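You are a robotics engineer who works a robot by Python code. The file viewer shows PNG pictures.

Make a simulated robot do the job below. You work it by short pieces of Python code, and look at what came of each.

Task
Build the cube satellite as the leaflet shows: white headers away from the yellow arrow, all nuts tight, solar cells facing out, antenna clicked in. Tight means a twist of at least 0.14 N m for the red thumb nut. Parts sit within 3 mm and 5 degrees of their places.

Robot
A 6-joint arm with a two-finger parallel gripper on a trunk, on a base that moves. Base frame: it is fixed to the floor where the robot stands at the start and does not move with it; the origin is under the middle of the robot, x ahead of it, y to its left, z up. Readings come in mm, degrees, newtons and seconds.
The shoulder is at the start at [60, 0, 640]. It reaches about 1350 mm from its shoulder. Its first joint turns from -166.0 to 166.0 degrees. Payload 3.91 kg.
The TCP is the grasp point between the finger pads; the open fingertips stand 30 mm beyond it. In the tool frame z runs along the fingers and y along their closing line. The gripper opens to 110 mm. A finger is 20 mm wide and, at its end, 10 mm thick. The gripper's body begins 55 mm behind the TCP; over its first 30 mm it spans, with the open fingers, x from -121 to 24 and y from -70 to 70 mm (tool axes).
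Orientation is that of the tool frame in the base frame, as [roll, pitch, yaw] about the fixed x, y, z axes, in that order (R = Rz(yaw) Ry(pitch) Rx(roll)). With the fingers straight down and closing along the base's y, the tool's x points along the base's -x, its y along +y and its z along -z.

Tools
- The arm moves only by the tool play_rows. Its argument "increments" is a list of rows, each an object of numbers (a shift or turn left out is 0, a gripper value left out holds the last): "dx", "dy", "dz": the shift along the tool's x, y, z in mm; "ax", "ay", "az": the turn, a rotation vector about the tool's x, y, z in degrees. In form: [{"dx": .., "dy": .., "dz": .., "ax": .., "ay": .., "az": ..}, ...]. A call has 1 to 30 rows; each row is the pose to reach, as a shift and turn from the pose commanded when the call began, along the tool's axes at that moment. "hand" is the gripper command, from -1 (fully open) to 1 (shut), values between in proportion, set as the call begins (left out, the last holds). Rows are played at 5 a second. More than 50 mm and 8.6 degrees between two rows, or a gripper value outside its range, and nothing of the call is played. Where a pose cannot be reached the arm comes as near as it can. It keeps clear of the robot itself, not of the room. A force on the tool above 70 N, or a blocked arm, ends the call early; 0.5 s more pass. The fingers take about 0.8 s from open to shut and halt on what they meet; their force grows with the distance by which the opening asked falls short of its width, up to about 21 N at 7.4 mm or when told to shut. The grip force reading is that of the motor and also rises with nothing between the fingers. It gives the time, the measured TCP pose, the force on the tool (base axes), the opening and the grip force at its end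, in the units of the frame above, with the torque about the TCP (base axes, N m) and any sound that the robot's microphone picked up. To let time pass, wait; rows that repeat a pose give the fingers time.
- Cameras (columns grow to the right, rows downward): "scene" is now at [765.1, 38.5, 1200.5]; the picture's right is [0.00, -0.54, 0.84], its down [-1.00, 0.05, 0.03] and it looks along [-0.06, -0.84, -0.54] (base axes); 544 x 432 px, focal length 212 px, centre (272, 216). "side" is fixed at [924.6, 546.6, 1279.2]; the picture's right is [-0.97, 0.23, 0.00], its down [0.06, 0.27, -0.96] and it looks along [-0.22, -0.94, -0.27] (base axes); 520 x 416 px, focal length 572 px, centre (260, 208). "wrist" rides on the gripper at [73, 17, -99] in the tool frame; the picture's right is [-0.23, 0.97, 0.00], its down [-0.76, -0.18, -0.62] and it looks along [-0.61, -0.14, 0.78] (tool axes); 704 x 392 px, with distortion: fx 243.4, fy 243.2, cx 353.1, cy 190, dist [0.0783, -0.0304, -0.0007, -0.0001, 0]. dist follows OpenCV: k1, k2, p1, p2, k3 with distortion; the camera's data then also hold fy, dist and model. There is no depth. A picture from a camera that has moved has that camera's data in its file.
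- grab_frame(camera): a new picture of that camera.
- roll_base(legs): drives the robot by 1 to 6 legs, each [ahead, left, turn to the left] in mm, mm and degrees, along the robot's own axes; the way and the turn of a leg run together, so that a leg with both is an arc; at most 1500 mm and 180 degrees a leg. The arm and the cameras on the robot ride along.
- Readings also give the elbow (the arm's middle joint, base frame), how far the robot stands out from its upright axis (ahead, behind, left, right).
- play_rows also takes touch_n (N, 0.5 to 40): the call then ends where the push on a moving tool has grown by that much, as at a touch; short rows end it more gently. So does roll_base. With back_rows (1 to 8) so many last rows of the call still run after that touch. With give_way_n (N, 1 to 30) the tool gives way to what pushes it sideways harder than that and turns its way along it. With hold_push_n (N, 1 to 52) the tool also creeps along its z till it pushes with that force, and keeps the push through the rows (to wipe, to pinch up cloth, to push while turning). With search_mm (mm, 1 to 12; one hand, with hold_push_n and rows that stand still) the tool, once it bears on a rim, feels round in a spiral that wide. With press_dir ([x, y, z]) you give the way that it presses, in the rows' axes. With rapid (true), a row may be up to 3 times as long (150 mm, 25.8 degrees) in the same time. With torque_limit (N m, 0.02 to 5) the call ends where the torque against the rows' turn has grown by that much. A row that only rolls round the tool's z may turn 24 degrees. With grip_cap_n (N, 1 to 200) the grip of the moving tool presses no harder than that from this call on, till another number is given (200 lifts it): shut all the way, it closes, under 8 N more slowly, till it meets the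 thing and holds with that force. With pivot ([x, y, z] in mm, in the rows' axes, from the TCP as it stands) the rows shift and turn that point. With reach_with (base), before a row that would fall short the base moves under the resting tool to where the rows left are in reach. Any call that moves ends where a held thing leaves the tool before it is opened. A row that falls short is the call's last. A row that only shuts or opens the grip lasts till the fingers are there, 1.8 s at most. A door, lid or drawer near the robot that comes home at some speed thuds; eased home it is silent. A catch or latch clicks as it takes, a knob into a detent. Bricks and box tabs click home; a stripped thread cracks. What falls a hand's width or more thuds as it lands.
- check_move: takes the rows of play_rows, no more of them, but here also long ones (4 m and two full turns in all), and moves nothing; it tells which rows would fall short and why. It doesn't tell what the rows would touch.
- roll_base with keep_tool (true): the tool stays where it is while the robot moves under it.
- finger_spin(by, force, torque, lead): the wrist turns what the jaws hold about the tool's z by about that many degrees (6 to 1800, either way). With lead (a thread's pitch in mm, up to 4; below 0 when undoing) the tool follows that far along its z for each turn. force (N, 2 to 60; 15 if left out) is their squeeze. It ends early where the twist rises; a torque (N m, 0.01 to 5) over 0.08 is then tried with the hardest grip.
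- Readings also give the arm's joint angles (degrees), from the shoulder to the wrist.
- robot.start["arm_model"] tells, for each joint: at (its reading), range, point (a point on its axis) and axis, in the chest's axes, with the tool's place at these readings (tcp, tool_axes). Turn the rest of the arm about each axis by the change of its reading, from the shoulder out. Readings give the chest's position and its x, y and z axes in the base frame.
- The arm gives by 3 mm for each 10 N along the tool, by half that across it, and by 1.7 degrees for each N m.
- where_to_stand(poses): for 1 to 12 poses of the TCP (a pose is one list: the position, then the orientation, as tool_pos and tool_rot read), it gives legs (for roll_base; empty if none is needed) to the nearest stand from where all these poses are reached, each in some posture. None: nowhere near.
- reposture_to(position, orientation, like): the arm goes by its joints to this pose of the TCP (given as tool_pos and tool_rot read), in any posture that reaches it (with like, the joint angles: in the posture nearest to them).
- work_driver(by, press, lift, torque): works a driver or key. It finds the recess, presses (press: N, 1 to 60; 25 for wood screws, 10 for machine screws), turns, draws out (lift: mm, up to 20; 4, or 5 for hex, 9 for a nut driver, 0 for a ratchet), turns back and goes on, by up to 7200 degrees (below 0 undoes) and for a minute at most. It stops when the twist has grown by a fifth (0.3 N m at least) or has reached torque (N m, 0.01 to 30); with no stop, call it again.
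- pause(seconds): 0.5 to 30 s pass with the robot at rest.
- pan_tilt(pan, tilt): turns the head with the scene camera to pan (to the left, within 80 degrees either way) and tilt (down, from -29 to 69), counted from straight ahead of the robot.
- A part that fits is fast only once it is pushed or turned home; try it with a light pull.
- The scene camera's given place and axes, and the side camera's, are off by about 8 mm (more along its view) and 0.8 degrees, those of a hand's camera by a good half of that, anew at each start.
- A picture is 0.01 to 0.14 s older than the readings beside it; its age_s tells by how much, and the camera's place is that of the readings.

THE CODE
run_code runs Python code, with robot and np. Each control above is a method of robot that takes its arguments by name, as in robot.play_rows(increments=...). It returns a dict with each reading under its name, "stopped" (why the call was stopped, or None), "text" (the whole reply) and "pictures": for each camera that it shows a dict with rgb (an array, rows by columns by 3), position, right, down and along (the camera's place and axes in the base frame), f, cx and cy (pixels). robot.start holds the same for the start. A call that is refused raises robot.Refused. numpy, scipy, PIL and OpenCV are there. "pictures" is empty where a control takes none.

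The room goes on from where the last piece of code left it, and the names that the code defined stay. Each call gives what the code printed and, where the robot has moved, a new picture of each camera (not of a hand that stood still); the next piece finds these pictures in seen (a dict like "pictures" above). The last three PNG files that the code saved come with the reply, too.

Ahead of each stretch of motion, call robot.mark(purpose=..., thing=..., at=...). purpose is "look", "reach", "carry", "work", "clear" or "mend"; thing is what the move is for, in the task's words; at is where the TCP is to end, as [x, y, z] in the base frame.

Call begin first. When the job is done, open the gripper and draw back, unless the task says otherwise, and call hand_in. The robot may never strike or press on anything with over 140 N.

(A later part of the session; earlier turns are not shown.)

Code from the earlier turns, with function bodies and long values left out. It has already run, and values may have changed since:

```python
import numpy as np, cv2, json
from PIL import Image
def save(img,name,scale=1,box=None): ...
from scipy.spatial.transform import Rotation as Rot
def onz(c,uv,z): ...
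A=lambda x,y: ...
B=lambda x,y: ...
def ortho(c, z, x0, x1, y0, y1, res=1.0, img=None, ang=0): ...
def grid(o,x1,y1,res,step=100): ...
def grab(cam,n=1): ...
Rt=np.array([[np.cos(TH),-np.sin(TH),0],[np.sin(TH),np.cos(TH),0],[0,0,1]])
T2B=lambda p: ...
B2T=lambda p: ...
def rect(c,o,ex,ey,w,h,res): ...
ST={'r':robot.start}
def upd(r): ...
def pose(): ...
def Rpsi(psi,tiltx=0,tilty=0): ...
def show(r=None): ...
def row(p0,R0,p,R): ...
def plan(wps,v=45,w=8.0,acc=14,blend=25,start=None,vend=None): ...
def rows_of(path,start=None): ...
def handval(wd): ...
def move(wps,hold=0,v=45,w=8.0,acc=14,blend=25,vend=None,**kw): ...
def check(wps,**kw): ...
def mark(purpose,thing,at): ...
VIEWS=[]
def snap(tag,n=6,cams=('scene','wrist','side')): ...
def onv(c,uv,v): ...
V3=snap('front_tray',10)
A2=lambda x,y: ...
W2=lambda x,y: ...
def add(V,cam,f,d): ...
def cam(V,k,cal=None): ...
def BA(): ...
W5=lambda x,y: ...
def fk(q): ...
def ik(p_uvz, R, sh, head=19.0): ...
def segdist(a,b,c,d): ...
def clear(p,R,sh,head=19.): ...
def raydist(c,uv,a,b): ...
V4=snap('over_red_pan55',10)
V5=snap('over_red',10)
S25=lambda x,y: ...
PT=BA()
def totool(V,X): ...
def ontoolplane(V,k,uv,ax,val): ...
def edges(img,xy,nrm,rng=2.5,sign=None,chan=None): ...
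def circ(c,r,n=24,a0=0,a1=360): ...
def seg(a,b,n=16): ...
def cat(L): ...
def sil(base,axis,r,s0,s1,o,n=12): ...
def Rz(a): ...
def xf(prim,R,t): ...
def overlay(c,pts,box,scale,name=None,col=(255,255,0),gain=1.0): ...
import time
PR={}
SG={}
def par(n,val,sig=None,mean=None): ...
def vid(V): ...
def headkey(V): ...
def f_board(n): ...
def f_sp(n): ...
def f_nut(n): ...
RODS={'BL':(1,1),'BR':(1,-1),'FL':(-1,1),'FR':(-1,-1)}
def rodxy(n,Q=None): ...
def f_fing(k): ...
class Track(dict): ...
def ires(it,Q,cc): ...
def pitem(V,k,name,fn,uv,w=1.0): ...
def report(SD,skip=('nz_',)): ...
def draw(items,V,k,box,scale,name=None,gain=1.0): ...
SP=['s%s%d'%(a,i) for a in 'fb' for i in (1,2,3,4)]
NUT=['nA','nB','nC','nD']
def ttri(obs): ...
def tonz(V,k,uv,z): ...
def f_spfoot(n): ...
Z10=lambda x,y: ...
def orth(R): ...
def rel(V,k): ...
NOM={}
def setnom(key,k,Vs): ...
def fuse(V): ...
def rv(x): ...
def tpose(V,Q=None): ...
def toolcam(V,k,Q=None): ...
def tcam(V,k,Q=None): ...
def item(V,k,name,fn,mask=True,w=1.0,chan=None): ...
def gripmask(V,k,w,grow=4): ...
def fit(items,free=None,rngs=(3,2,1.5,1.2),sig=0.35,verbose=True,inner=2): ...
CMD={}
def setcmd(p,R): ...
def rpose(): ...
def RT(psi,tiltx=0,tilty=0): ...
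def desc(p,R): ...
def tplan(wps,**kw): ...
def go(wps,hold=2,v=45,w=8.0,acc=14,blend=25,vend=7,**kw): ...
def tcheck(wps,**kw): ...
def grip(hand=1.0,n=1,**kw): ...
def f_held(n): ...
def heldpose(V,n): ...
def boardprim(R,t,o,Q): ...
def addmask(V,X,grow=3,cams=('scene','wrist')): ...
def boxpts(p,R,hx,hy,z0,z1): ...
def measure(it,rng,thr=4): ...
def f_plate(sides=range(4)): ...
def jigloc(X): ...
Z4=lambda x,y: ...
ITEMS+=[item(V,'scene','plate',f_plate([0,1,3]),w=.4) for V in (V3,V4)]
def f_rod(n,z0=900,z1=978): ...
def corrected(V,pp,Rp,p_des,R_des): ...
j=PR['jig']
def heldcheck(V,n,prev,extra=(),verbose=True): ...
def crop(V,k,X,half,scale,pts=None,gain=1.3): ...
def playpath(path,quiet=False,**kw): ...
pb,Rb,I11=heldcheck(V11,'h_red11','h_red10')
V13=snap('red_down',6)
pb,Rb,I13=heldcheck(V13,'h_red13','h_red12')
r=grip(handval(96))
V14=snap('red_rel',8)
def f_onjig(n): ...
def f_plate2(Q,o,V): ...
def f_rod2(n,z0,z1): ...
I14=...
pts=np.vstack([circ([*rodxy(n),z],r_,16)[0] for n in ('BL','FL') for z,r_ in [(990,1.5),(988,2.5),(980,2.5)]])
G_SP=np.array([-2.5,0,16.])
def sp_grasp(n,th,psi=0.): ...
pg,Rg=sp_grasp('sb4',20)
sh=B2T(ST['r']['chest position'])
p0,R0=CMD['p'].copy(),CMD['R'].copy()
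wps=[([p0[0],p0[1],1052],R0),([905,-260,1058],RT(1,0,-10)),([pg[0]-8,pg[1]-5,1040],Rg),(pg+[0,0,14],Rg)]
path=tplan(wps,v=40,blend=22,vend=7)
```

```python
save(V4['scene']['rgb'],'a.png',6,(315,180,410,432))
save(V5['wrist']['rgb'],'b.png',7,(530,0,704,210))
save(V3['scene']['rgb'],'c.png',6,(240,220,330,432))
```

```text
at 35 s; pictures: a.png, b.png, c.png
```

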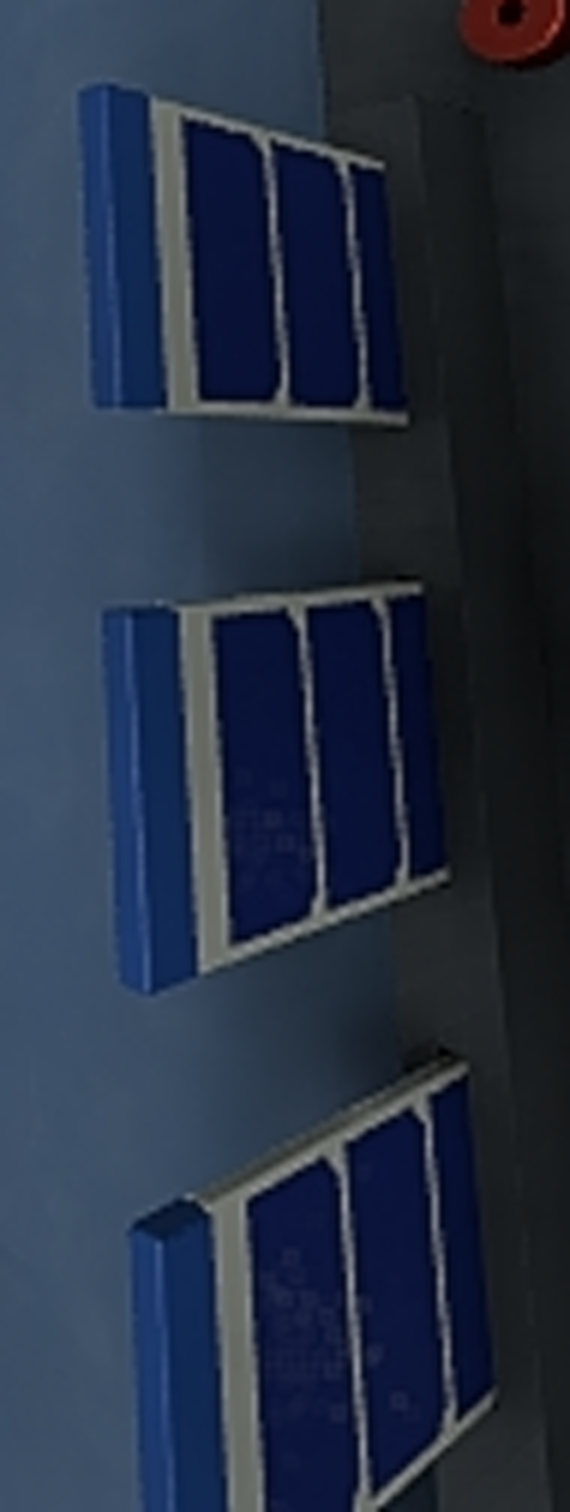

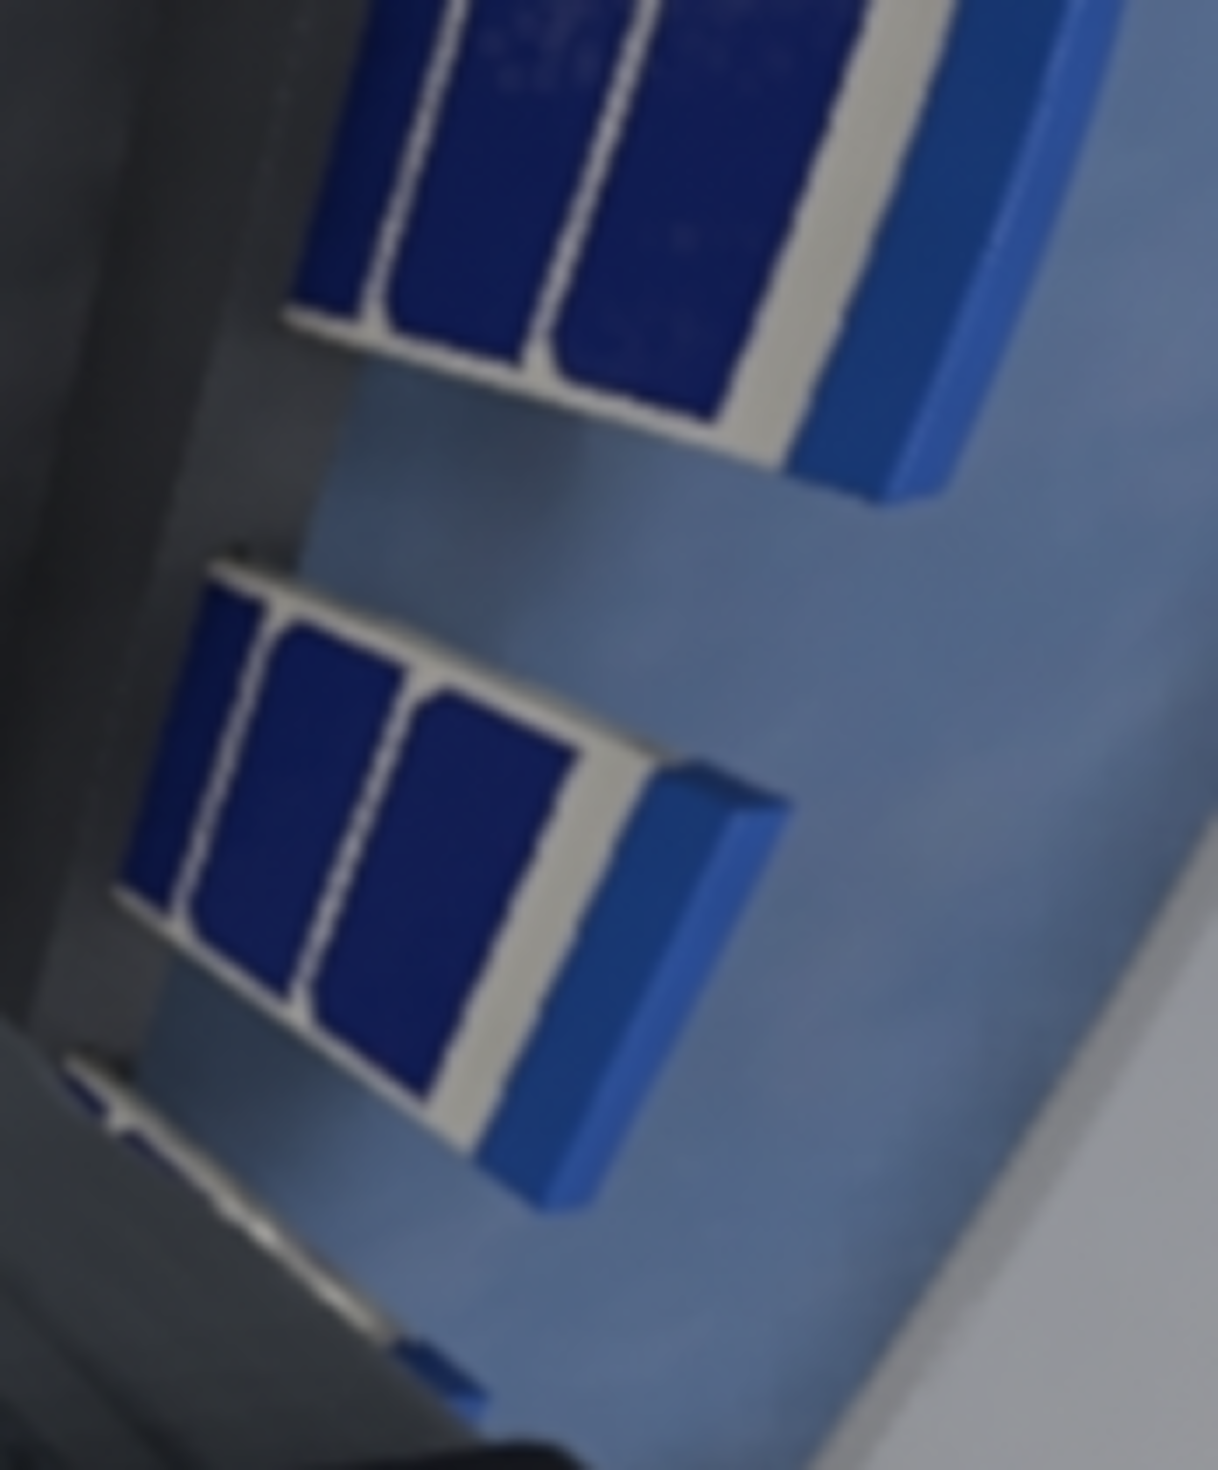

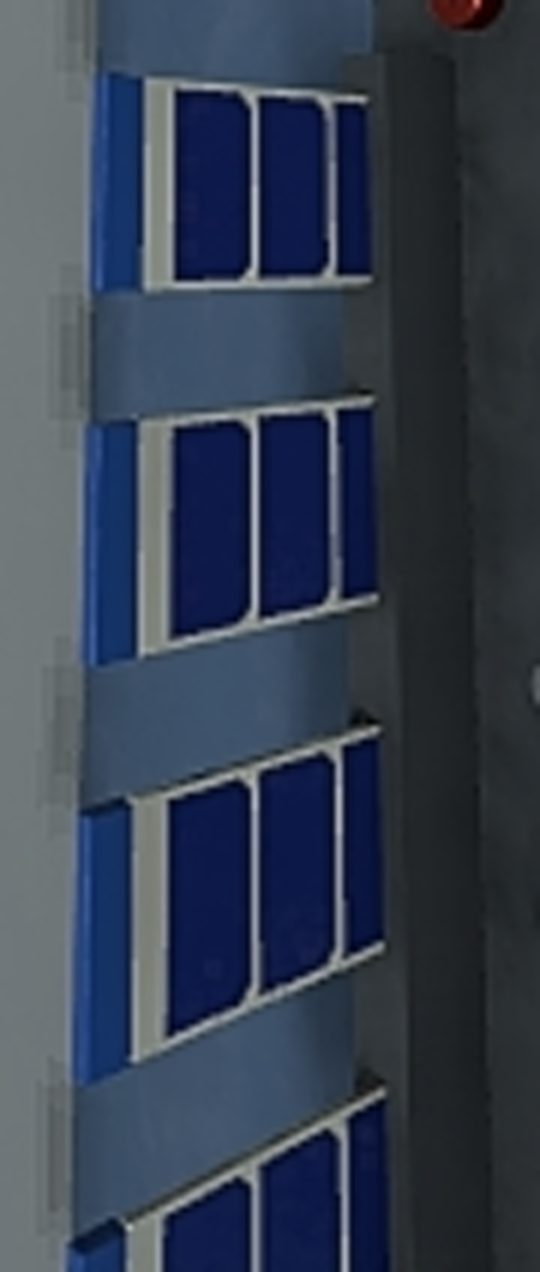

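```python
a6=lambda x,y:(315+(x+.5)/6-.5,180+(y+.5)/6-.5)
b7=lambda x,y:(530+(x+.5)/7-.5,(y+.5)/7-.5)
c6=lambda x,y:(240+(x+.5)/6-.5,220+(y+.5)/6-.5)
for n,a,b,c in [('bar top front right',(130,606),(545,1212),(103,423)),('bar top back right',(104,608),(592,1203),(86,424)),('bar top front left',(150,994),(742,815),(99,666)),('bar top back left',(121,985),(792,803),(84,660)),
  ('bar bottom front right',(179,608),(476,1160),(137,422)),('bar bottom front left',(198,974),(653,768),(137,657)),
  ('cell1 top right',(213,617),(428,1103),(171,428)),('cell1 top left',(231,947),(580,751),(170,640)),
  ('entry right',(420,582),(112,893),(375,396)),('entry left',(449,878),(209,566),(379,603))]:
    print(n,*ttri([(V4,'scene',a6(*a)),(V5,'wrist',b7(*b)),(V3,'scene',c6(*c))]))
for n,a,c in [('rack top front right end',(415,97),(384,52)),('rack foot front right end',(483,113),(454,58)),('p4 top front right',(108,85),(110,73)),('p4 top front left',(118,407),(106,292)),('p2 top front right',(160,1240),(95,815))]:
    print(n,*ttri([(V4,'scene',a6(*a)),(V3,'scene',c6(*c))]))
```

```text
bar top front right [ 879.24 -141.52  978.94] [array([-0.1,  0.2]), array([-1. , -0.4]), array([-0.4, -0.2])]
bar top back right [ 883.62 -140.79  980.22] [array([-0.4,  0.4]), array([-0.4,  0.1]), array([ 0.2, -0.1])]
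bar top front left [878.61 -87.57 979.85] [array([ 0. , -0.2]), array([-1.3, -0.5]), array([-0.6, -0.1])]
bar top back left [883.54 -87.47 980.29] [array([-0. , -0.3]), array([-0.5, -0.1]), array([-0.2,  0.1])]
bar bottom front right [ 878.46 -140.72  968.72] [array([-0.7,  0.2]), array([-0.7,  0.2]), array([0.2, 0. ])]
bar bottom front left [879.09 -87.43 968.14] [array([-0.2,  0.1]), array([-0.6, -0.1]), array([-0.1, -0.1])]
cell1 top right [ 879.38 -138.54  958.18] [array([-0.4,  0.3]), array([-0.4,  0.1]), array([ 0.1, -0.1])]
cell1 top left [879.64 -89.3  958.36] [array([ 0., -0.]), array([-0.2, -0.1]), array([-0.1, -0. ])]
entry right [ 881.1  -141.05  887.14] [array([ 0.1, -0. ]), array([ 0.1, -0. ]), array([-0., -0.])]
entry left [880.16 -87.4  888.96] [array([0.3, 0.2]), array([-0.1, -0.2]), array([-0.2, -0.3])]
rack top front right end [ 871.47 -238.01  888.95] [array([-0.1, -0.1]), array([0. , 0.1])]
rack foot front right end [ 871.09 -238.91  860.36] [array([0.1, 0.2]), array([-0.1, -0.1])]
p4 top front right [ 878.17 -225.98  978.32] [array([-0.1, -0.2]), array([0.1, 0.1])]
p4 top front left [ 880.35 -172.15  977.42] [array([0.1, 0.2]), array([-0. , -0.2])]
p2 top front right [880.47 -54.97 978.31] [array([ 0. , -0.5]), array([-0.1,  0.3])]
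at 35 s; pictures: none, as the robot has not moved
```

```python
def hand_boxes(w):
    I=np.eye(3); Rh=rv([0,24,0]); B=[]
    def ab(n,x0,x1,y0,y1,z0,z1): B.append((n,np.array([x0+x1,y0+y1,z0+z1])/2,I,np.abs([x1-x0,y1-y0,z1-z0])/2))
    for s in (1,-1):
        ab('tip',-10,10,s*w/2,s*(w/2+10),8,30); ab('finger',-10.5,10.5,s*w/2,s*(w/2+15),-55,8)
    ab('body',-22,24,-58,58,-105,-55); ab('motor',-46,-20,-22,22,-97,-55); ab('bracket',-125,60,-16,16,-142,-115); ab('flange',-42,42,-42,42,-165,-105); ab('wristcam',58,102,-6,38,-128,-84); ab('wrist',-55,55,-55,55,-260,-160)
    a=Rh[:,2]; f=np.array([-67.6,-1,-39.])
    B.append(('head',f-a*(8+37),Rh,np.array([21,30,37.]))); B.append(('lens',f-a*4,Rh,np.array([19,16,4.])))
    return B
def gridpts(u,v,z): return np.array(np.meshgrid(u,v,z)).reshape(3,-1).T
def cylpts(xy,r,z0,z1,dz=4): return np.vstack([circ([xy[0],xy[1],z],r,10)[0] for z in np.r_[np.arange(z0,z1,dz),z1]])
PANV={'p1':57,'p2':-28,'p3':-114.3,'p4':-199}
OB={}
for n,v in PANV.items(): OB[n]=gridpts([879,884],np.linspace(v-27,v+27,19),np.linspace(888,980,24))
OB['rack']=gridpts([871,892],np.linspace(-239,97,85),[870,888.5])
for n in RODS: OB['rod'+n]=cylpts(rodxy(n),2.5,894,990)
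OB['ant']=np.vstack([cylpts([822.6,-277.8],1,885,944),cylpts([822.6,-277.8],6,870,890),cylpts([822.6,-277.8],10,858,872)])
lt,lb=PT['ltn'],PT['lbn']
OB['leaflet']=np.vstack([np.linspace(lb,lt,60)+[0,-d,0] for d in np.arange(0,420,10)]+[np.linspace([850,-500,857],[770,-500,1040],30)+[0,-d,0] for d in (0,250)])
OB['wall']=gridpts([1118],np.linspace(-700,0,141),np.linspace(860,1300,45))
for n in SP: OB[n]=cylpts(PR[n],6,870,884.3)
for n in NUT: OB[n]=cylpts(PR[n],10,866,873)
def boardpts(b,z): return np.vstack([gridpts(np.linspace(-43,43,23),np.linspace(-43,43,23),[z]),gridpts([35,41],np.linspace(-22,22,12),[z+11])])@Rz(b[2]).T+[b[0],b[1],0]
OB['blue']=boardpts(PR['blue'],869.2); OB['green']=boardpts(PR['green'],869.2)
OB['top']=gridpts(np.linspace(622,736,20),np.linspace(-322,-208,20),[889])
OB['redj']=np.vstack([boardpts(PR['redj'],894.6),gridpts(np.linspace(-18,18,7),np.linspace(-25,25,11),[912])@Rz(2.5).T+[j[0],j[1],0]])
def handclear(poses,w,skip=(),top=5):
    res={}; B=hand_boxes(w)
    for p,R in poses:
        for on,X in OB.items():
            if on in skip: continue
            Xl=(X-p)@R
            if np.linalg.norm(Xl,axis=1).min()>330: continue
            for n,c,Rb,h in B:
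                q=np.abs((Xl-c)@Rb)-h; d=(np.linalg.norm(np.maximum(q,0),axis=1)+np.minimum(q.max(1),0)).min()
                if d<res.get((on,n),1e9): res[(on,n)]=d
    return ', '.join('%s/%s %.1f'%(a,b,d) for (a,b),d in sorted(res.items(),key=lambda x:x[1])[:top])
G_SP=np.array([-2.5,0,17.])
def column(p,R,h,n=12): return [(p+[0,0,d],R) for d in np.linspace(0,h,n)]
for n,th,psi in [('sf4',20,0),('sf2',20,0),('sf1',20,0),('sb4',28,25),('sb3',28,25),('sb2',28,25),('sb1',28,25),('sb3',32,30),('sb3',32,35)]:
    print(n,th,psi,handclear(column(*sp_grasp(n,th,psi),120,25),22,skip=[n]))
for n,th in [('FR',20),('BR',20),('FL',28),('BL',28),('FL',32),('BL',32)]:
    R=RT(2.5,0,-th); p=np.array([*rodxy(n),920.6])-R@G_SP
    print(n,th,handclear(column(p,R,110,25),18,skip=['rod'+n]),'| own rod',handclear(column(p,R,110,25),18,skip=[o for o in OB if o!='rod'+n],top=4))
```

```text
sf4 20 0 sb4/finger 18.4, sb4/tip 21.3, sf3/finger 30.1, sf3/tip 31.2, sb3/finger 34.6
sf2 20 0 blue/tip 3.2, blue/finger 8.3, sb2/finger 18.2, sb2/tip 21.1, sf1/finger 30.2
sf1 20 0 blue/tip 6.5, blue/finger 12.1, sb1/finger 18.4, sb1/tip 21.2, sf2/tip 34.1
sb4 28 25 p3/head 6.0, p2/body 8.4, sf4/finger 12.3, sf4/tip 17.1, p3/lens 19.1
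sb3 28 25 p2/head 8.3, sf3/finger 12.2, p2/body 14.3, p1/body 15.2, sf3/tip 17.1
sb2 28 25 p2/head 5.2, p1/body 7.7, sf2/finger 12.1, sf2/tip 16.9, p2/lens 18.5
sb1 28 25 p1/head 4.7, sf1/finger 12.2, sf1/tip 17.0, p1/lens 17.9, rack/tip 20.4
sb3 32 30 p2/head 6.0, sf3/finger 11.5, sf3/tip 16.4, p1/body 17.6, sb2/finger 18.4
sb3 32 35 p2/head 3.9, sf3/finger 11.5, p2/lens 15.8, sf3/tip 16.3, sb2/finger 16.6
FR 20 redj/tip 0.7, redj/finger 12.6, rodBR/body 13.6, rodFL/body 14.9, rodFL/wristcam 17.7 | own rod rodFR/motor 5.9, rodFR/body 6.2, rodFR/tip 6.6, rodFR/finger 6.6
BR 20 redj/tip 0.7, redj/finger 12.6, rodFR/body 13.7, rodBL/body 14.9, rodBL/wristcam 17.7 | own rod rodBR/motor 5.9, rodBR/body 6.2, rodBR/tip 6.6, rodBR/finger 6.6
FL 28 redj/tip -0.3, rodBL/body 19.4, redj/finger 21.7, rodFR/lens 22.6, rodFR/head 26.8 | own rod rodFL/tip 6.6, rodFL/finger 6.6, rodFL/motor 9.6, rodFL/lens 13.5
BL 28 redj/tip -0.3, rodFL/body 19.4, redj/finger 21.7, rodBR/lens 22.6, rodBR/head 26.8 | own rod rodBL/tip 6.6, rodBL/finger 6.6, rodBL/motor 9.6, rodBL/lens 13.5
FL 32 redj/tip 0.1, redj/finger 22.1, rodBL/body 23.3, rodFR/lens 29.3, rodFR/head 33.6 | own rod rodFL/tip 6.6, rodFL/finger 6.6, rodFL/lens 10.8, rodFL/motor 11.8
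BL 32 redj/tip 0.1, redj/finger 22.1, rodFL/body 23.3, rodBR/lens 29.3, rodBR/head 33.6 | own rod rodBL/tip 6.6, rodBL/finger 6.6, rodBL/lens 10.8, rodBL/motor 11.8
at 35 s; pictures: none, as the robot has not moved
```

```python
p0,R0=CMD['p'].copy(),CMD['R'].copy()
r=go([([p0[0],p0[1],1040],R0)],v=35,hold=0,vend=14)
pg,Rg=sp_grasp('sf4',20)
mark('reach','spacer',pg)
wps=[([930,-320,1050],RT(1.5,0,-6)),([pg[0]+15,pg[1]-25,1035],Rg),(pg+[0,0,70],Rg),(pg+[0,0,16],Rg)]
path=tplan(wps,v=42,blend=28,vend=7)
print(handclear(path,24,top=6))
r=playpath(path+[path[-1]]*2,hand=handval(23))
V15=snap('sp1_pre',6)
def traycheck(V,names,extra=()):
    I=[]
    for k in ['scene','wrist']:
        for n in names:
            I.append(item(V,k,n,f_board(n)) if n in('red','green','blue') else item(V,k,n,f_sp(n)) if n in SP else item(V,k,n,f_nut(n),w=.7))
    I+=list(extra)
    fit(I,free=['nz_'+vid(V)],rngs=(5,3,2,1.5))
    print('tool',desc(*tpose(V)),'seen-cmd',tpose(V)[0]-CMD['p'],'nz',PR['nz_'+vid(V)]); return I
I15=traycheck(V15,SP+NUT+['green','blue'])
draw(I15,V15,'scene',(0,0,544,432),2.5,'a.png',1.4); draw(I15,V15,'wrist',(150,0,600,260),3,'b.png',1.2)
```

```text
t 36.9 uvz [ 987.37 -451.76 1038.4 ] psi 2.30 lean [0.5  0.02] F [1.23 0.11 0.5 ] M [ 0.02 -0.03  0.01] w 96.1 g 0.1 stopped None
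   read-cmd [-1.42 -2.26 -1.6 ] [ 0.43 -0.28 -0.18] mean F None
sf4/tip 6.5, sb4/tip 20.3, rodFL/tip 21.8, sf4/finger 24.0, sb4/finger 28.1, rodBL/tip 29.7
t 41.5 uvz [776.68 -69.63 918.  ] psi 0.13 lean [  0.4  -19.22] F [ 0.41  0.35 -0.8 ] M [-0.   -0.02 -0.02] w 23.3 g 0.2 stopped None
   read-cmd [-0.48  0.26  2.52] [ 0.4  -0.38  0.14] mean F [-0.07  0.46  0.2 ]
edge fit: n 412 median |r| 0.32 px within .5 px 0.68
tool [776.18 -69.23 916.49] psi 0.12 lean [  0.34 -19.56] seen-cmd [-0.99  0.66  1.  ] nz [-0.08 -0.01 -0.6   0.08  0.02 -0.03]
at 42 s; pictures: scene, wrist, side, a.png, b.png
```

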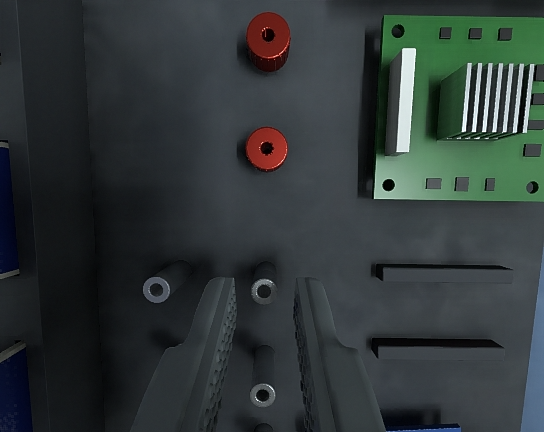

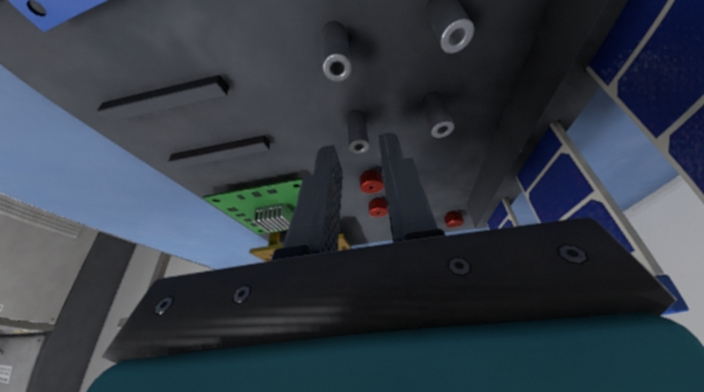

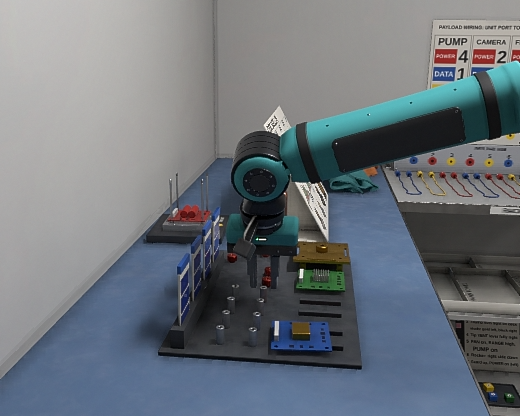

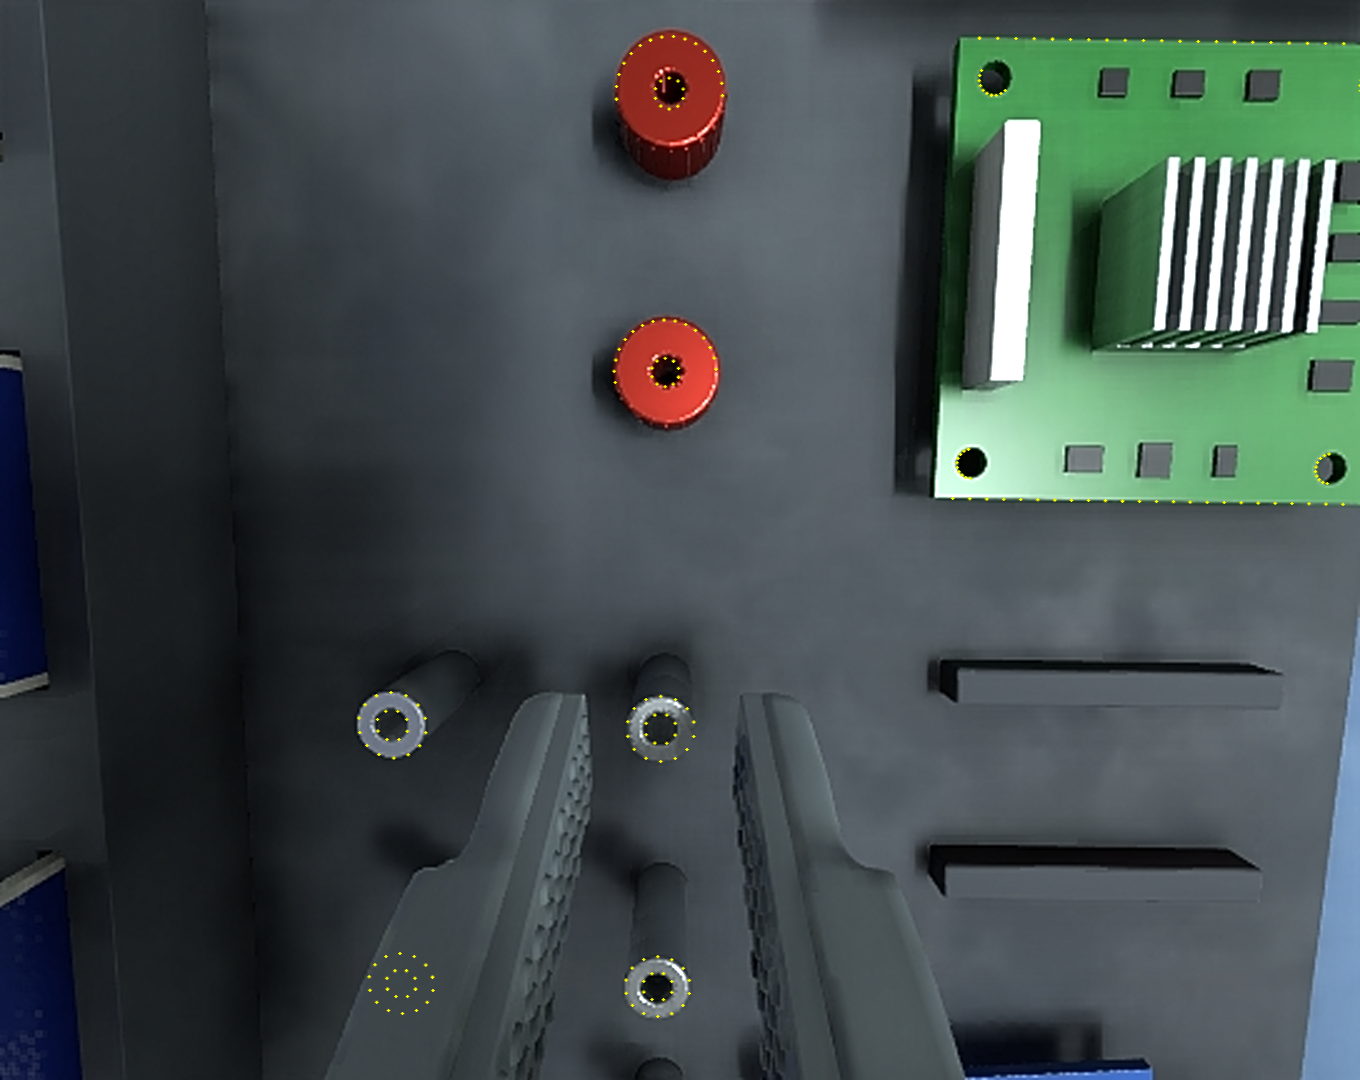

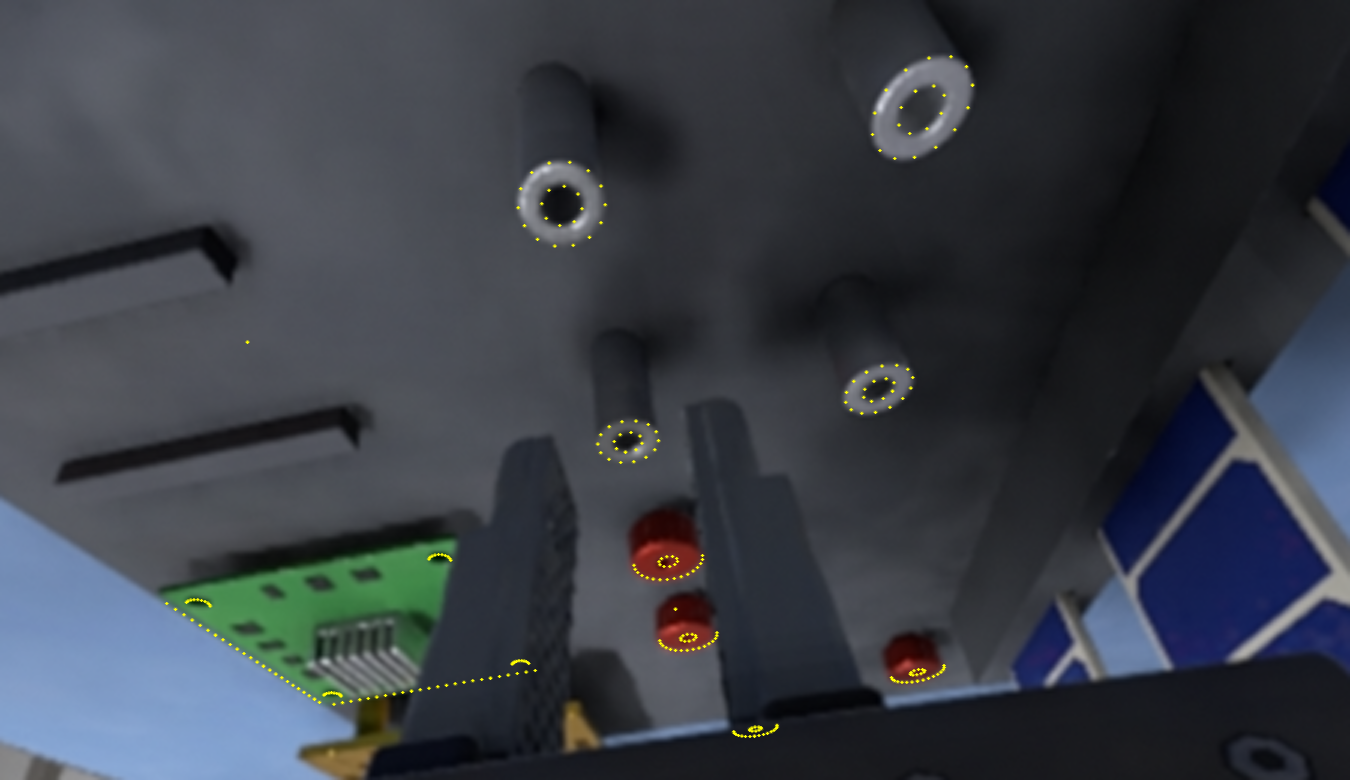

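```python
print([ (V['tag'],V['r']['head pan, tilt']) for V in VIEWS[5:]])
for V in VIEWS[5:]:
    a,b=rel(V,'scene'); w_=rel(V,'wrist'); print(V['tag'],Rot.from_matrix(NOM['head_0_24'][1].T@b).as_rotvec(degrees=True),a-NOM['head_0_24'][0],'| w',Rot.from_matrix(NOM['wrist'][1].T@w_[1]).as_rotvec(degrees=True),w_[0]-NOM['wrist'][0])
ITEMS+=I15+I14+I11
t=time.time(); SD=fit(ITEMS,rngs=(3,2,1.5,1.2),inner=1); print(time.time()-t); report(SD,('int','h_'))
def itemstats(I):
    print(' '.join('%s/%s:%d %.2f'%(it['k'][0],it['name'],it['ok'].sum(),np.median(np.abs(ires(it,PR,None)))) for it in I if it['ok'].sum()>3))
itemstats(I15)
draw(I15,V15,'scene',(0,0,544,432),2.5,'a.png',1.4)
```

```text
[('over_red', [0.0, 23.9]), ('pre_red', [-0.1, 23.9]), ('grip_red', [-0.1, 23.9]), ('grip_red2', [-0.1, 23.9]), ('red_hover', [-0.1, 23.9]), ('red_on_rods', [-0.1, 23.9]), ('red_tips', [-0.1, 23.9]), ('red_half', [-0.1, 23.9]), ('red_down', [-0.1, 23.9]), ('red_rel', [-0.1, 23.9]), ('sp1_pre', [-0.1, 23.9])]
over_red [ 0.03 -0.06 -0.01] [ 0.08 -0.32 -0.39] | w [-0.02 -0.01  0.02] [ 0.23  0.71 -0.71]
pre_red [-0.01  0.02  0.  ] [-0.5   0.06 -0.05] | w [ 0.09 -0.03 -0.05] [-1.1   0.24 -0.03]
grip_red [-0.01  0.04  0.  ] [0.42 0.26 0.44] | w [ 0.   -0.01 -0.04] [-0.55 -0.91  0.37]
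grip_red2 [ 0.1  -0.09 -0.03] [ 0.32  0.32 -0.41] | w [ 0.01  0.12 -0.  ] [ 1.24  0.57 -0.18]
red_hover [-0.11  0.02  0.09] [-0.52 -0.68 -0.25] | w [ 0.   -0.1  -0.02] [-1.1  -0.26 -0.54]
red_on_rods [ 0.04 -0.11  0.09] [ 1.26 -0.69  0.33] | w [-0.07 -0.04  0.09] [ 0.94 -0.15  0.85]
red_tips [ 0.1  -0.02  0.01] [-0.75 -0.36  0.2 ] | w [-0.18 -0.01  0.04] [-0.06 -1.11  1.04]
red_half [ 0.03 -0.04 -0.08] [ 0.58 -0.08  1.31] | w [ 0.04  0.05 -0.03] [ 0.85 -0.61  1.82]
red_down [-0.05 -0.05 -0.01] [-0.08 -0.23  0.65] | w [ 0.09 -0.01 -0.09] [-0.49 -0.1   0.47]
red_rel [ 0.02 -0.04 -0.03] [ 0.23 -0.21  0.43] | w [-0.03 -0.05 -0.01] [-0.28 -0.68  1.11]
sp1_pre [0.07 0.09 0.  ] [ 1.24 -0.31  1.08] | w [-0.06  0.02 -0.04] [ 0.94 -0.9   1.09]
edge fit: n 6660 median |r| 0.16 px within .5 px 0.90
19.23890972137451
  cal_scene [2.98, 4.61, -9.02, -0.54, 0.21, -0.19] +- [0.36, 0.4, 0.37, 0.04, 0.04, 0.04]
  cal_wrist [-2.8, -2.46, 3.37, -0.4, -0.15, -0.04] +- [0.26, 0.32, 0.36, 0.02, 0.03, 0.03]
  cal_side [0.11, -3.25, 0.46, -0.06, 0.15, -0.64] +- [1.2, 1.47, 1.18, 0.09, 0.06, 0.1]
  bd [42.93, 35.92, 2.98, 2.0] +- [0.03, 0.02, 0.01, 1.0]
  bz [869.39] +- [0.41]
  red [676.41, -54.92, -0.56] +- [0.26, 0.28, 0.03]
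  green [679.55, -161.87, -0.56] +- [0.27, 0.3, 0.03]
  blue [709.23, 51.26, 3.43] +- [0.27, 0.28, 0.05]
  sf1 [778.47, 71.65] +- [0.31, 0.32]
  sf2 [778.0, 21.72] +- [0.31, 0.32]
  sf3 [777.74, -27.96] +- [0.28, 0.29]
  sf4 [777.23, -77.85] +- [0.29, 0.3]
  sb1 [826.36, 71.06] +- [0.34, 0.34]
  sb2 [825.78, 21.23] +- [0.33, 0.32]
  sb3 [825.6, -28.4] +- [0.3, 0.3]
  sb4 [825.3, -78.37] +- [0.3, 0.31]
  nA [858.22, -255.46] +- [0.36, 0.38]
  nB [793.6, -295.13] +- [0.33, 0.38]
  nC [776.34, -192.88] +- [0.3, 0.33]
  nD [776.8, -142.86] +- [0.29, 0.32]
  spd [884.64, 6.02, 2.9] +- [0.41, 0.01, 0.02]
  nd [872.84, 9.77, 2.68] +- [0.42, 0.04, 0.04]
  jig [987.41, -449.09, 2.45] +- [0.34, 0.38, 0.04]
  rr [2.43] +- [0.01]
  nz_start [0.09, 0.27, 0.35, -0.09, -0.13, 0.01] +- [0.33, 0.33, 0.28, 0.03, 0.04, 0.03]
  nz_front_tray [-0.06, 0.26, -0.13, 0.05, -0.06, 0.0] +- [0.19, 0.2, 0.22, 0.03, 0.03, 0.03]
  nz_over_red_pan55 [-0.28, 0.01, 0.03, 0.0, 0.0, -0.03] +- [0.2, 0.21, 0.25, 0.04, 0.04, 0.03]
  nz_over_red [-0.43, -0.15, -0.18, 0.01, -0.07, 0.0] +- [0.18, 0.16, 0.16, 0.03, 0.04, 0.02]
  nz_pre_red [0.07, -0.26, 0.2, -0.03, 0.02, 0.04] +- [0.14, 0.14, 0.14, 0.02, 0.03, 0.02]
  head_0_24 [-0.5, -0.04, -0.89, 0.01, 0.02, 0.0] +- [0.29, 0.29, 0.29, 0.04, 0.04, 0.04]
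  head_55_-12 [0.43, -0.16, 0.45, -0.04, -0.01, -0.04] +- [0.35, 0.3, 0.32, 0.05, 0.05, 0.04]
  head_-57_3 [0.08, 0.22, 0.39, 0.02, -0.0, 0.04] +- [0.36, 0.33, 0.33, 0.05, 0.05, 0.05]
  nz_grip_red [0.61, 0.21, 0.07, -0.03, 0.01, 0.02] +- [0.14, 0.14, 0.15, 0.02, 0.03, 0.02]
  nz_grip_red2 [0.2, -0.54, 0.32, -0.06, 0.02, 0.0] +- [0.14, 0.14, 0.15, 0.03, 0.03, 0.02]
  nz_red_hover [-0.29, 0.25, 0.05, 0.05, 0.03, -0.03] +- [0.2, 0.2, 0.22, 0.03, 0.03, 0.04]
  pl [53.87, 886.74, 43.19, 48.92, 29.87] +- [0.04, 0.44, 0.04, 31.62, 0.07]
  nz_red_tips [0.1, -0.31, -0.31, -0.02, -0.02, -0.01] +- [0.2, 0.2, 0.22, 0.04, 0.04, 0.04]
  redj [987.83, -449.05, 2.33, 894.96, 0.32, 0.04] +- [0.34, 0.38, 0.05, 0.44, 0.05, 0.07]
  nz_red_rel [0.06, 0.25, -0.05, 0.04, -0.05, 0.03] +- [0.19, 0.19, 0.2, 0.03, 0.03, 0.03]
  dBL [0.04, -0.16] +- [0.04, 0.05]
  dBR [0.05, 0.01] +- [0.05, 0.04]
  dFL [0.03, -0.05] +- [0.04, 0.05]
  dFR [-0.1, 0.05] +- [0.05, 0.04]
  nz_sp1_pre [-0.08, -0.0, -0.36, 0.04, 0.0, -0.01] +- [0.14, 0.17, 0.18, 0.03, 0.03, 0.02]
s/sf3:22 0.36 s/sf4:21 0.27 s/sb4:22 0.19 s/nC:22 0.69 s/nD:24 0.28 s/green:75 0.15 w/sf3:19 0.34 w/sf4:20 0.26 w/sb3:22 0.16 w/sb4:22 0.22 w/nA:21 0.17 w/nC:20 0.28 w/nD:21 0.34 w/green:55 0.37 w/blue:10 0.23
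at 42 s; pictures: a.png
```

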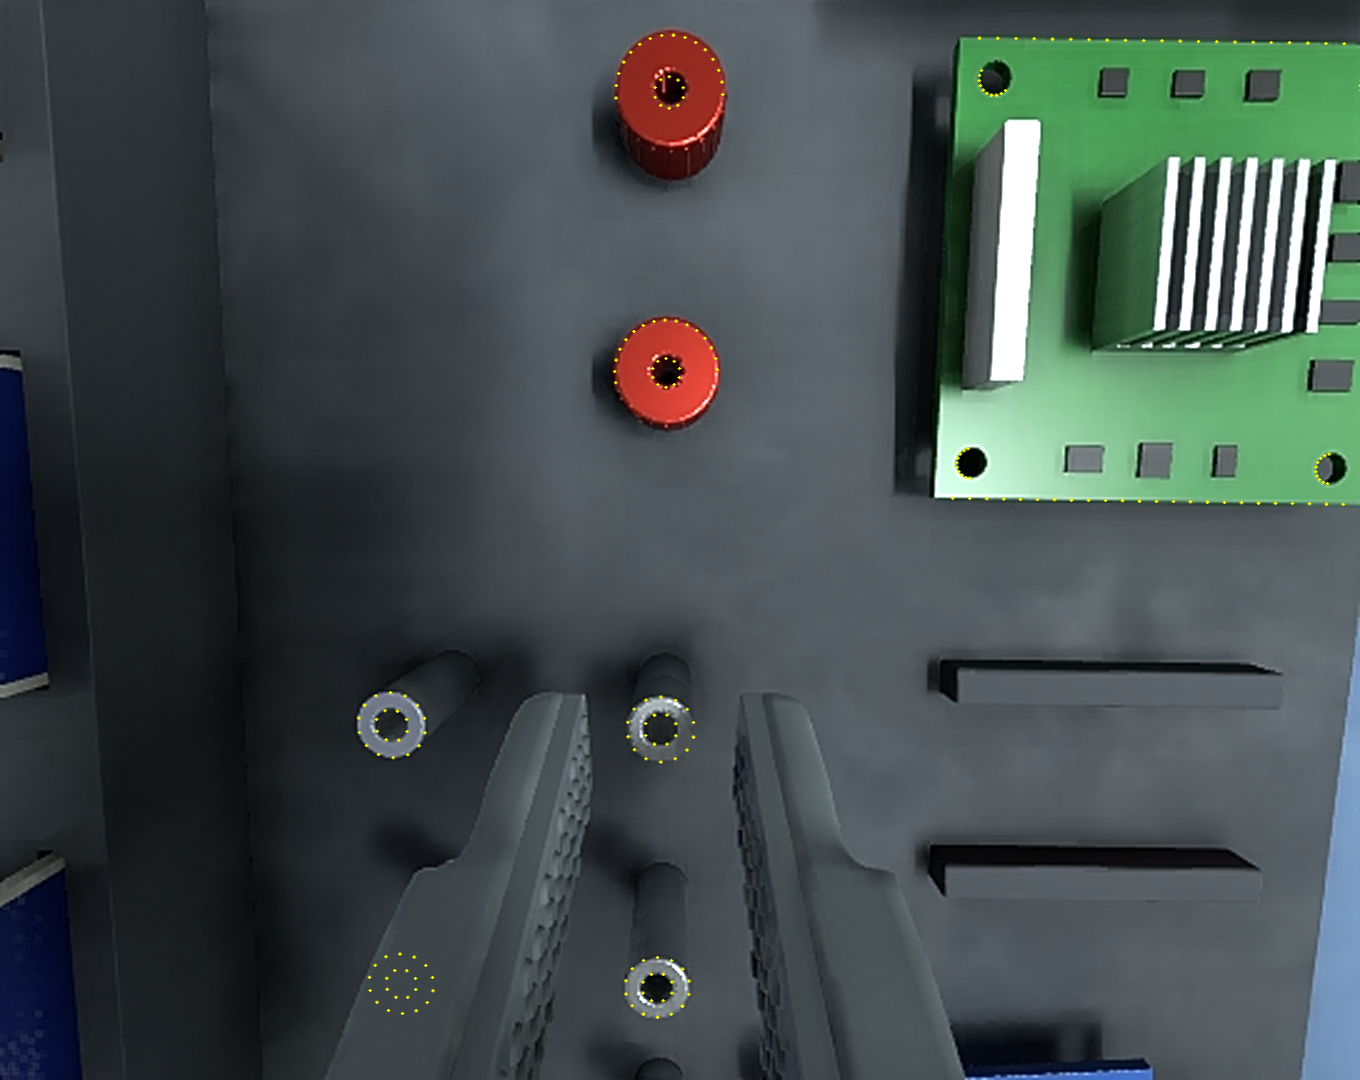

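```python
SG.update({('d'+n):(np.zeros(2),np.array([.1,.1])) for n in RODS})
def bias(V):
    p,R=tpose(V); return p-CMD['p'], R@CMD['R'].T
def comp(p,R,b): return np.array(p)-b[0], b[1].T@R
BT=bias(V15)
pg,Rg=sp_grasp('sf4',20)
r=go([comp(pg,Rg,BT)],v=10,acc=6,vend=5,hold=2)
r=grip(1.0)
V16=snap('sp1_grip',6)
def spframe(V,n,Q=None):
    Q=Q or PR; p,R=tpose(V,Q); h=Q[n]; a=rv([h[3],0,0])@np.array([np.sin(np.radians(h[4])),0,np.cos(np.radians(h[4]))])
    return p+R@h[:3], R@a     # top centre, axis pointing down
def ring(c,axis,r,n,o=None,half=None):
    e1=np.cross(axis,[1,0,0]); e1/=np.linalg.norm(e1)
    if o is not None: d=o-c; d=d-axis*(d@axis); e1=d/np.linalg.norm(d)
    e2=np.cross(axis,e1); a=np.radians((np.arange(n)+.5)/n*360 if half is None else half[0]+(np.arange(n)+.5)/n*(half[1]-half[0]))
    return c+r*(np.cos(a)[:,None]*e1+np.sin(a)[:,None]*e2), -np.sin(a)[:,None]*e1+np.cos(a)[:,None]*e2
def f_hsp(n):
    def f(Q,o,V):
        t,a=spframe(V,n,Q)
        return cat([ring(t,a,6,14,o,(-60,60)),ring(t,a,6,14,o,(120,240)),ring(t,a,3.0,16,o),ring(t+26*a,a,6,20,o,(-75,75)),sil(t,a,6,14,25,o,8)])
    return f
def spfit(V,n,init):
    par(n,init,[3,.4,3,.7,5]); I=[item(V,k,'held',f_hsp(n),mask=False) for k in ['scene','wrist']]
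    SD=fit(I,free=[n],rngs=(5,3,2,1.5)); print('in hand',PR[n],'+-',SD[n]); return I
def pairview(V,I,X,half=(50,35),scale=(7,10),name='a.png',gain=1.5):
    ims=[]
    for k,h,s in zip(['scene','wrist'],half,scale):
        c=tcam(V,k); pts=[it['fn'](PR,c['position'],V)[0] for it in I if it['k']==k and it['V'] is V]
        ims.append(crop(V,k,X,h,s,np.vstack(pts) if pts else None,gain))
    Image.fromarray(np.hstack(ims)).save(name)
I16=spfit(V16,'h_sp1',[*G_SP,0,20])
t_,a_=spframe(V16,'h_sp1'); print('top',t_,'axis',np.degrees(a_[:2]))
pairview(V16,I16,t_+13*a_,gain=2)
```

```text
t 42.8 uvz [776.37 -69.95 898.5 ] psi -0.44 lean [ -0.5  -19.69] F [ 0.1 -0.6  0.5] M [ 0.02 -0.02  0.02] w 23.3 g 0.0 stopped None
   read-cmd [-1.84  0.41 -0.02] [ 0.29  0.05 -0.3 ] mean F [ 0.26  0.1  -0.17]
t 43.4 uvz [776.4  -69.41 898.5 ] psi -0.34 lean [ -0.47 -19.69] F [ 0.07 -0.51  0.9 ] M [-0.03  0.01 -0.02] w 11.0 g 20.9 stopped None
   read-cmd [-1.81  0.95 -0.02] [ 0.29  0.05 -0.2 ] mean F [ 0.16 -0.1   0.43]
edge fit: n 133 median |r| 0.34 px within .5 px 0.63
in hand [-2.01  0.2  16.16 -0.42 19.9 ] +- [0.04 0.04 0.04 0.16 0.19]
top [777.31 -77.1  884.12] axis [-0.   -0.24]
at 43 s; pictures: scene, wrist, side, a.png
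```

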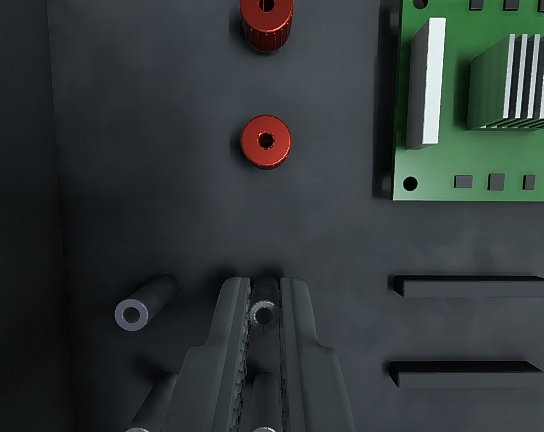

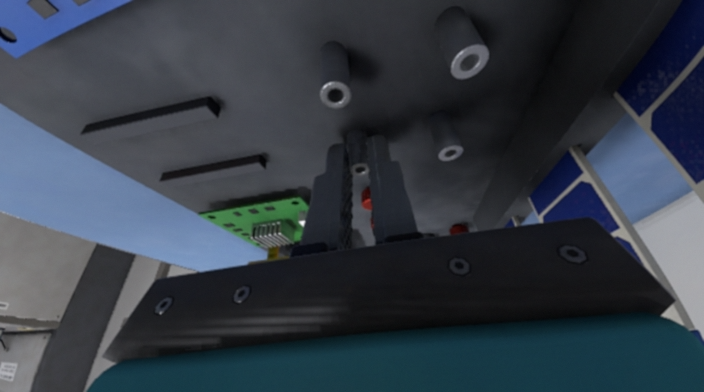

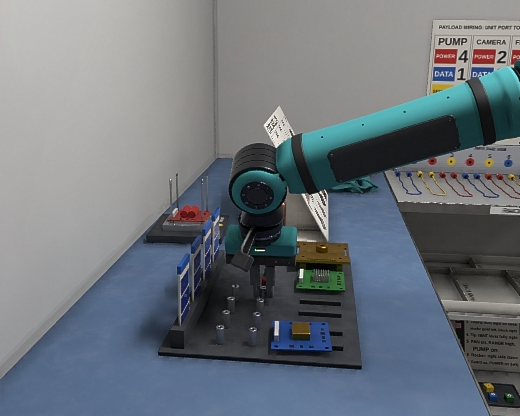

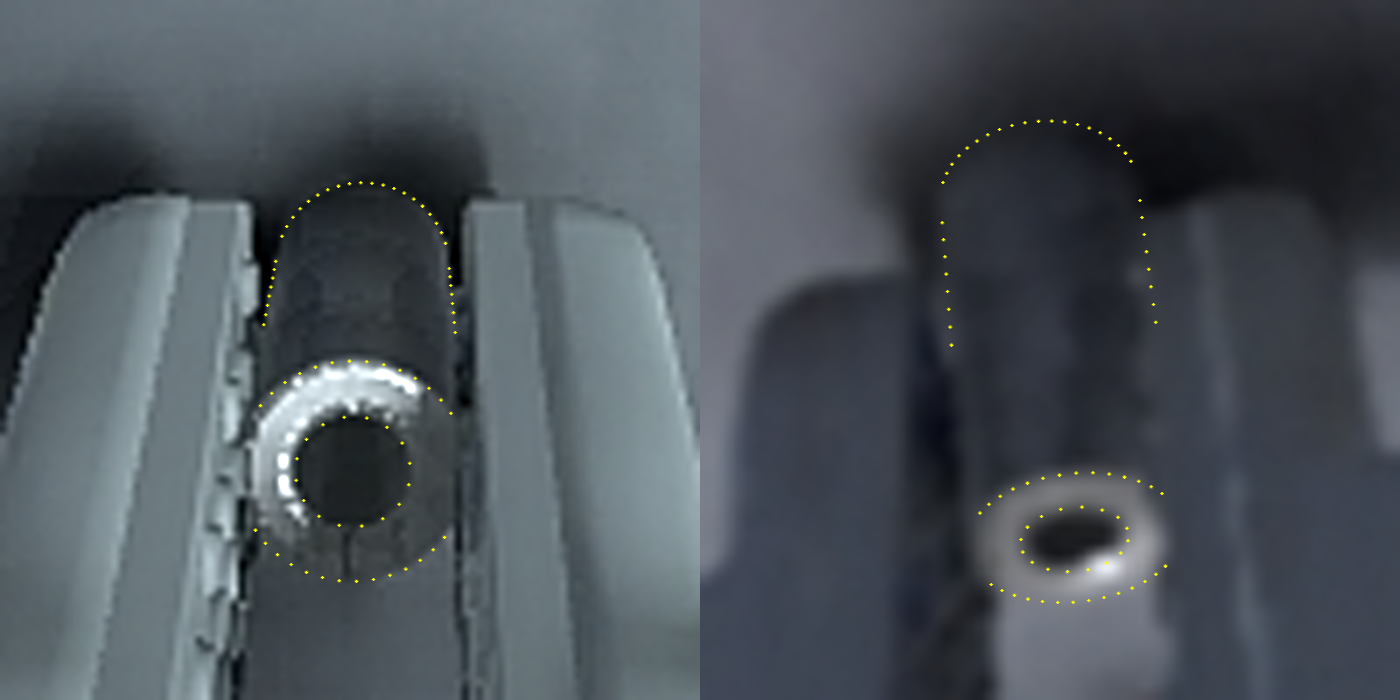

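```python
RODTOP=990.3
def sp_place(n,rod,zbot,psi=2.5):
    h=PR[n]; R=RT(psi,0,-h[4]); a=np.array([np.sin(np.radians(h[4])),0,np.cos(np.radians(h[4]))])
    return np.array([*rodxy(rod),zbot])-R@(h[:3]+26*a),R
BJ=np.array([-1.6,-0.2,-1.0])
def sp_carry(n,rod,zseat):
    ph,Rh=sp_place(n,rod,RODTOP+4.5); ph=ph-BJ
    mark('carry','spacer',sp_place(n,rod,zseat)[0])
    p0,R0=CMD['p'].copy(),CMD['R'].copy()
    wps=[([p0[0],p0[1],1000],R0),([p0[0]+5,p0[1]-10,1058],R0),([ph[0]-25,ph[1]+75,1066],Rh),(ph+[0,0,30],Rh),(ph,Rh)]
    path=tplan(wps,v=40,blend=18,vend=5); print(len(path),handclear(path,12,skip=[s for s in SP if s in USED]))
    return playpath(path+[path[-1]]*2)
USED=['sf4']
def jigitems(V,boards,rodz0):
    I=[item(V,k,'plate',f_plate2) for k in ['scene','wrist']]+[item(V,k,b,f_onjig(b)) for k in ['scene','wrist'] for b in boards]
    I+=[item(V,k,'rod'+m,f_rod2(m,rodz0,987)) for k in ['scene','wrist'] for m in RODS]
    return I
def sp_hover(tag,n,rod,boards,rodz0,refit=True):
    V=snap(tag,8); I=spfit(V,n,PR[n].copy()) if refit else []
    t,a=spframe(V,n); addmask(V,np.vstack([ring(t,a,6,12)[0],ring(t+26*a,a,6,12)[0]]),2)
    J=jigitems(V,boards,rodz0); fit(J,free=['nz_'+vid(V)],rngs=(5,3,2,1.5))
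    t,a=spframe(V,n); b=t+26*a; off=b-[*rodxy(rod),RODTOP]
    print('tool',desc(*tpose(V)),'seen-cmd',tpose(V)[0]-CMD['p'],'nz',PR['nz_'+vid(V)]); print('spacer foot - rod tip',off,'lean',np.degrees(a[:2]))
    pairview(V,I+J,b,half=(70,50),scale=(5,7),gain=1.5)
    return V,off,a,I+J
r=sp_carry('h_sp1','BR',895)
V17,off,a,I17=sp_hover('sp1_hover','h_sp1','BR',['redj'],900)
draw(I17,V17,'scene',(0,0,544,432),2.5,'b.png',1.3); draw(I17,V17,'wrist',(150,0,600,260),3,'c.png',1.2)
```

```text
22 rodBR/tip 15.8, sb4/finger 25.1, sb4/tip 25.4, sf3/finger 31.6, sf3/tip 32.1
t 48.3 uvz [1026.23 -476.77 1035.2 ] psi 2.40 lean [  0.8  -19.11] F [ 0.5   0.38 -0.3 ] M [-0.03  0.01  0.03] w 11.0 g 21.4 stopped None
   read-cmd [ 0.33 -0.9  -1.11] [ 0.4   0.02 -0.1 ] mean F [-0.02 -0.01 -0.29]
edge fit: n 153 median |r| 0.23 px within .5 px 0.78
in hand [-2.03  0.31 16.17 -0.38 19.96] +- [0.04 0.04 0.04 0.15 0.14]
edge fit: n 542 median |r| 0.18 px within .5 px 0.85
tool [1025.59 -476.06 1034.6 ] psi 2.39 lean [  0.81 -19.6 ] seen-cmd [-0.31 -0.19 -1.71] nz [-0.27  0.21  0.03 -0.05 -0.03  0.01]
spacer foot - rod tip [1.54 0.22 3.75] lean [0.35 0.35]
at 48 s; pictures: scene, wrist, side, a.png, b.png, c.png
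```

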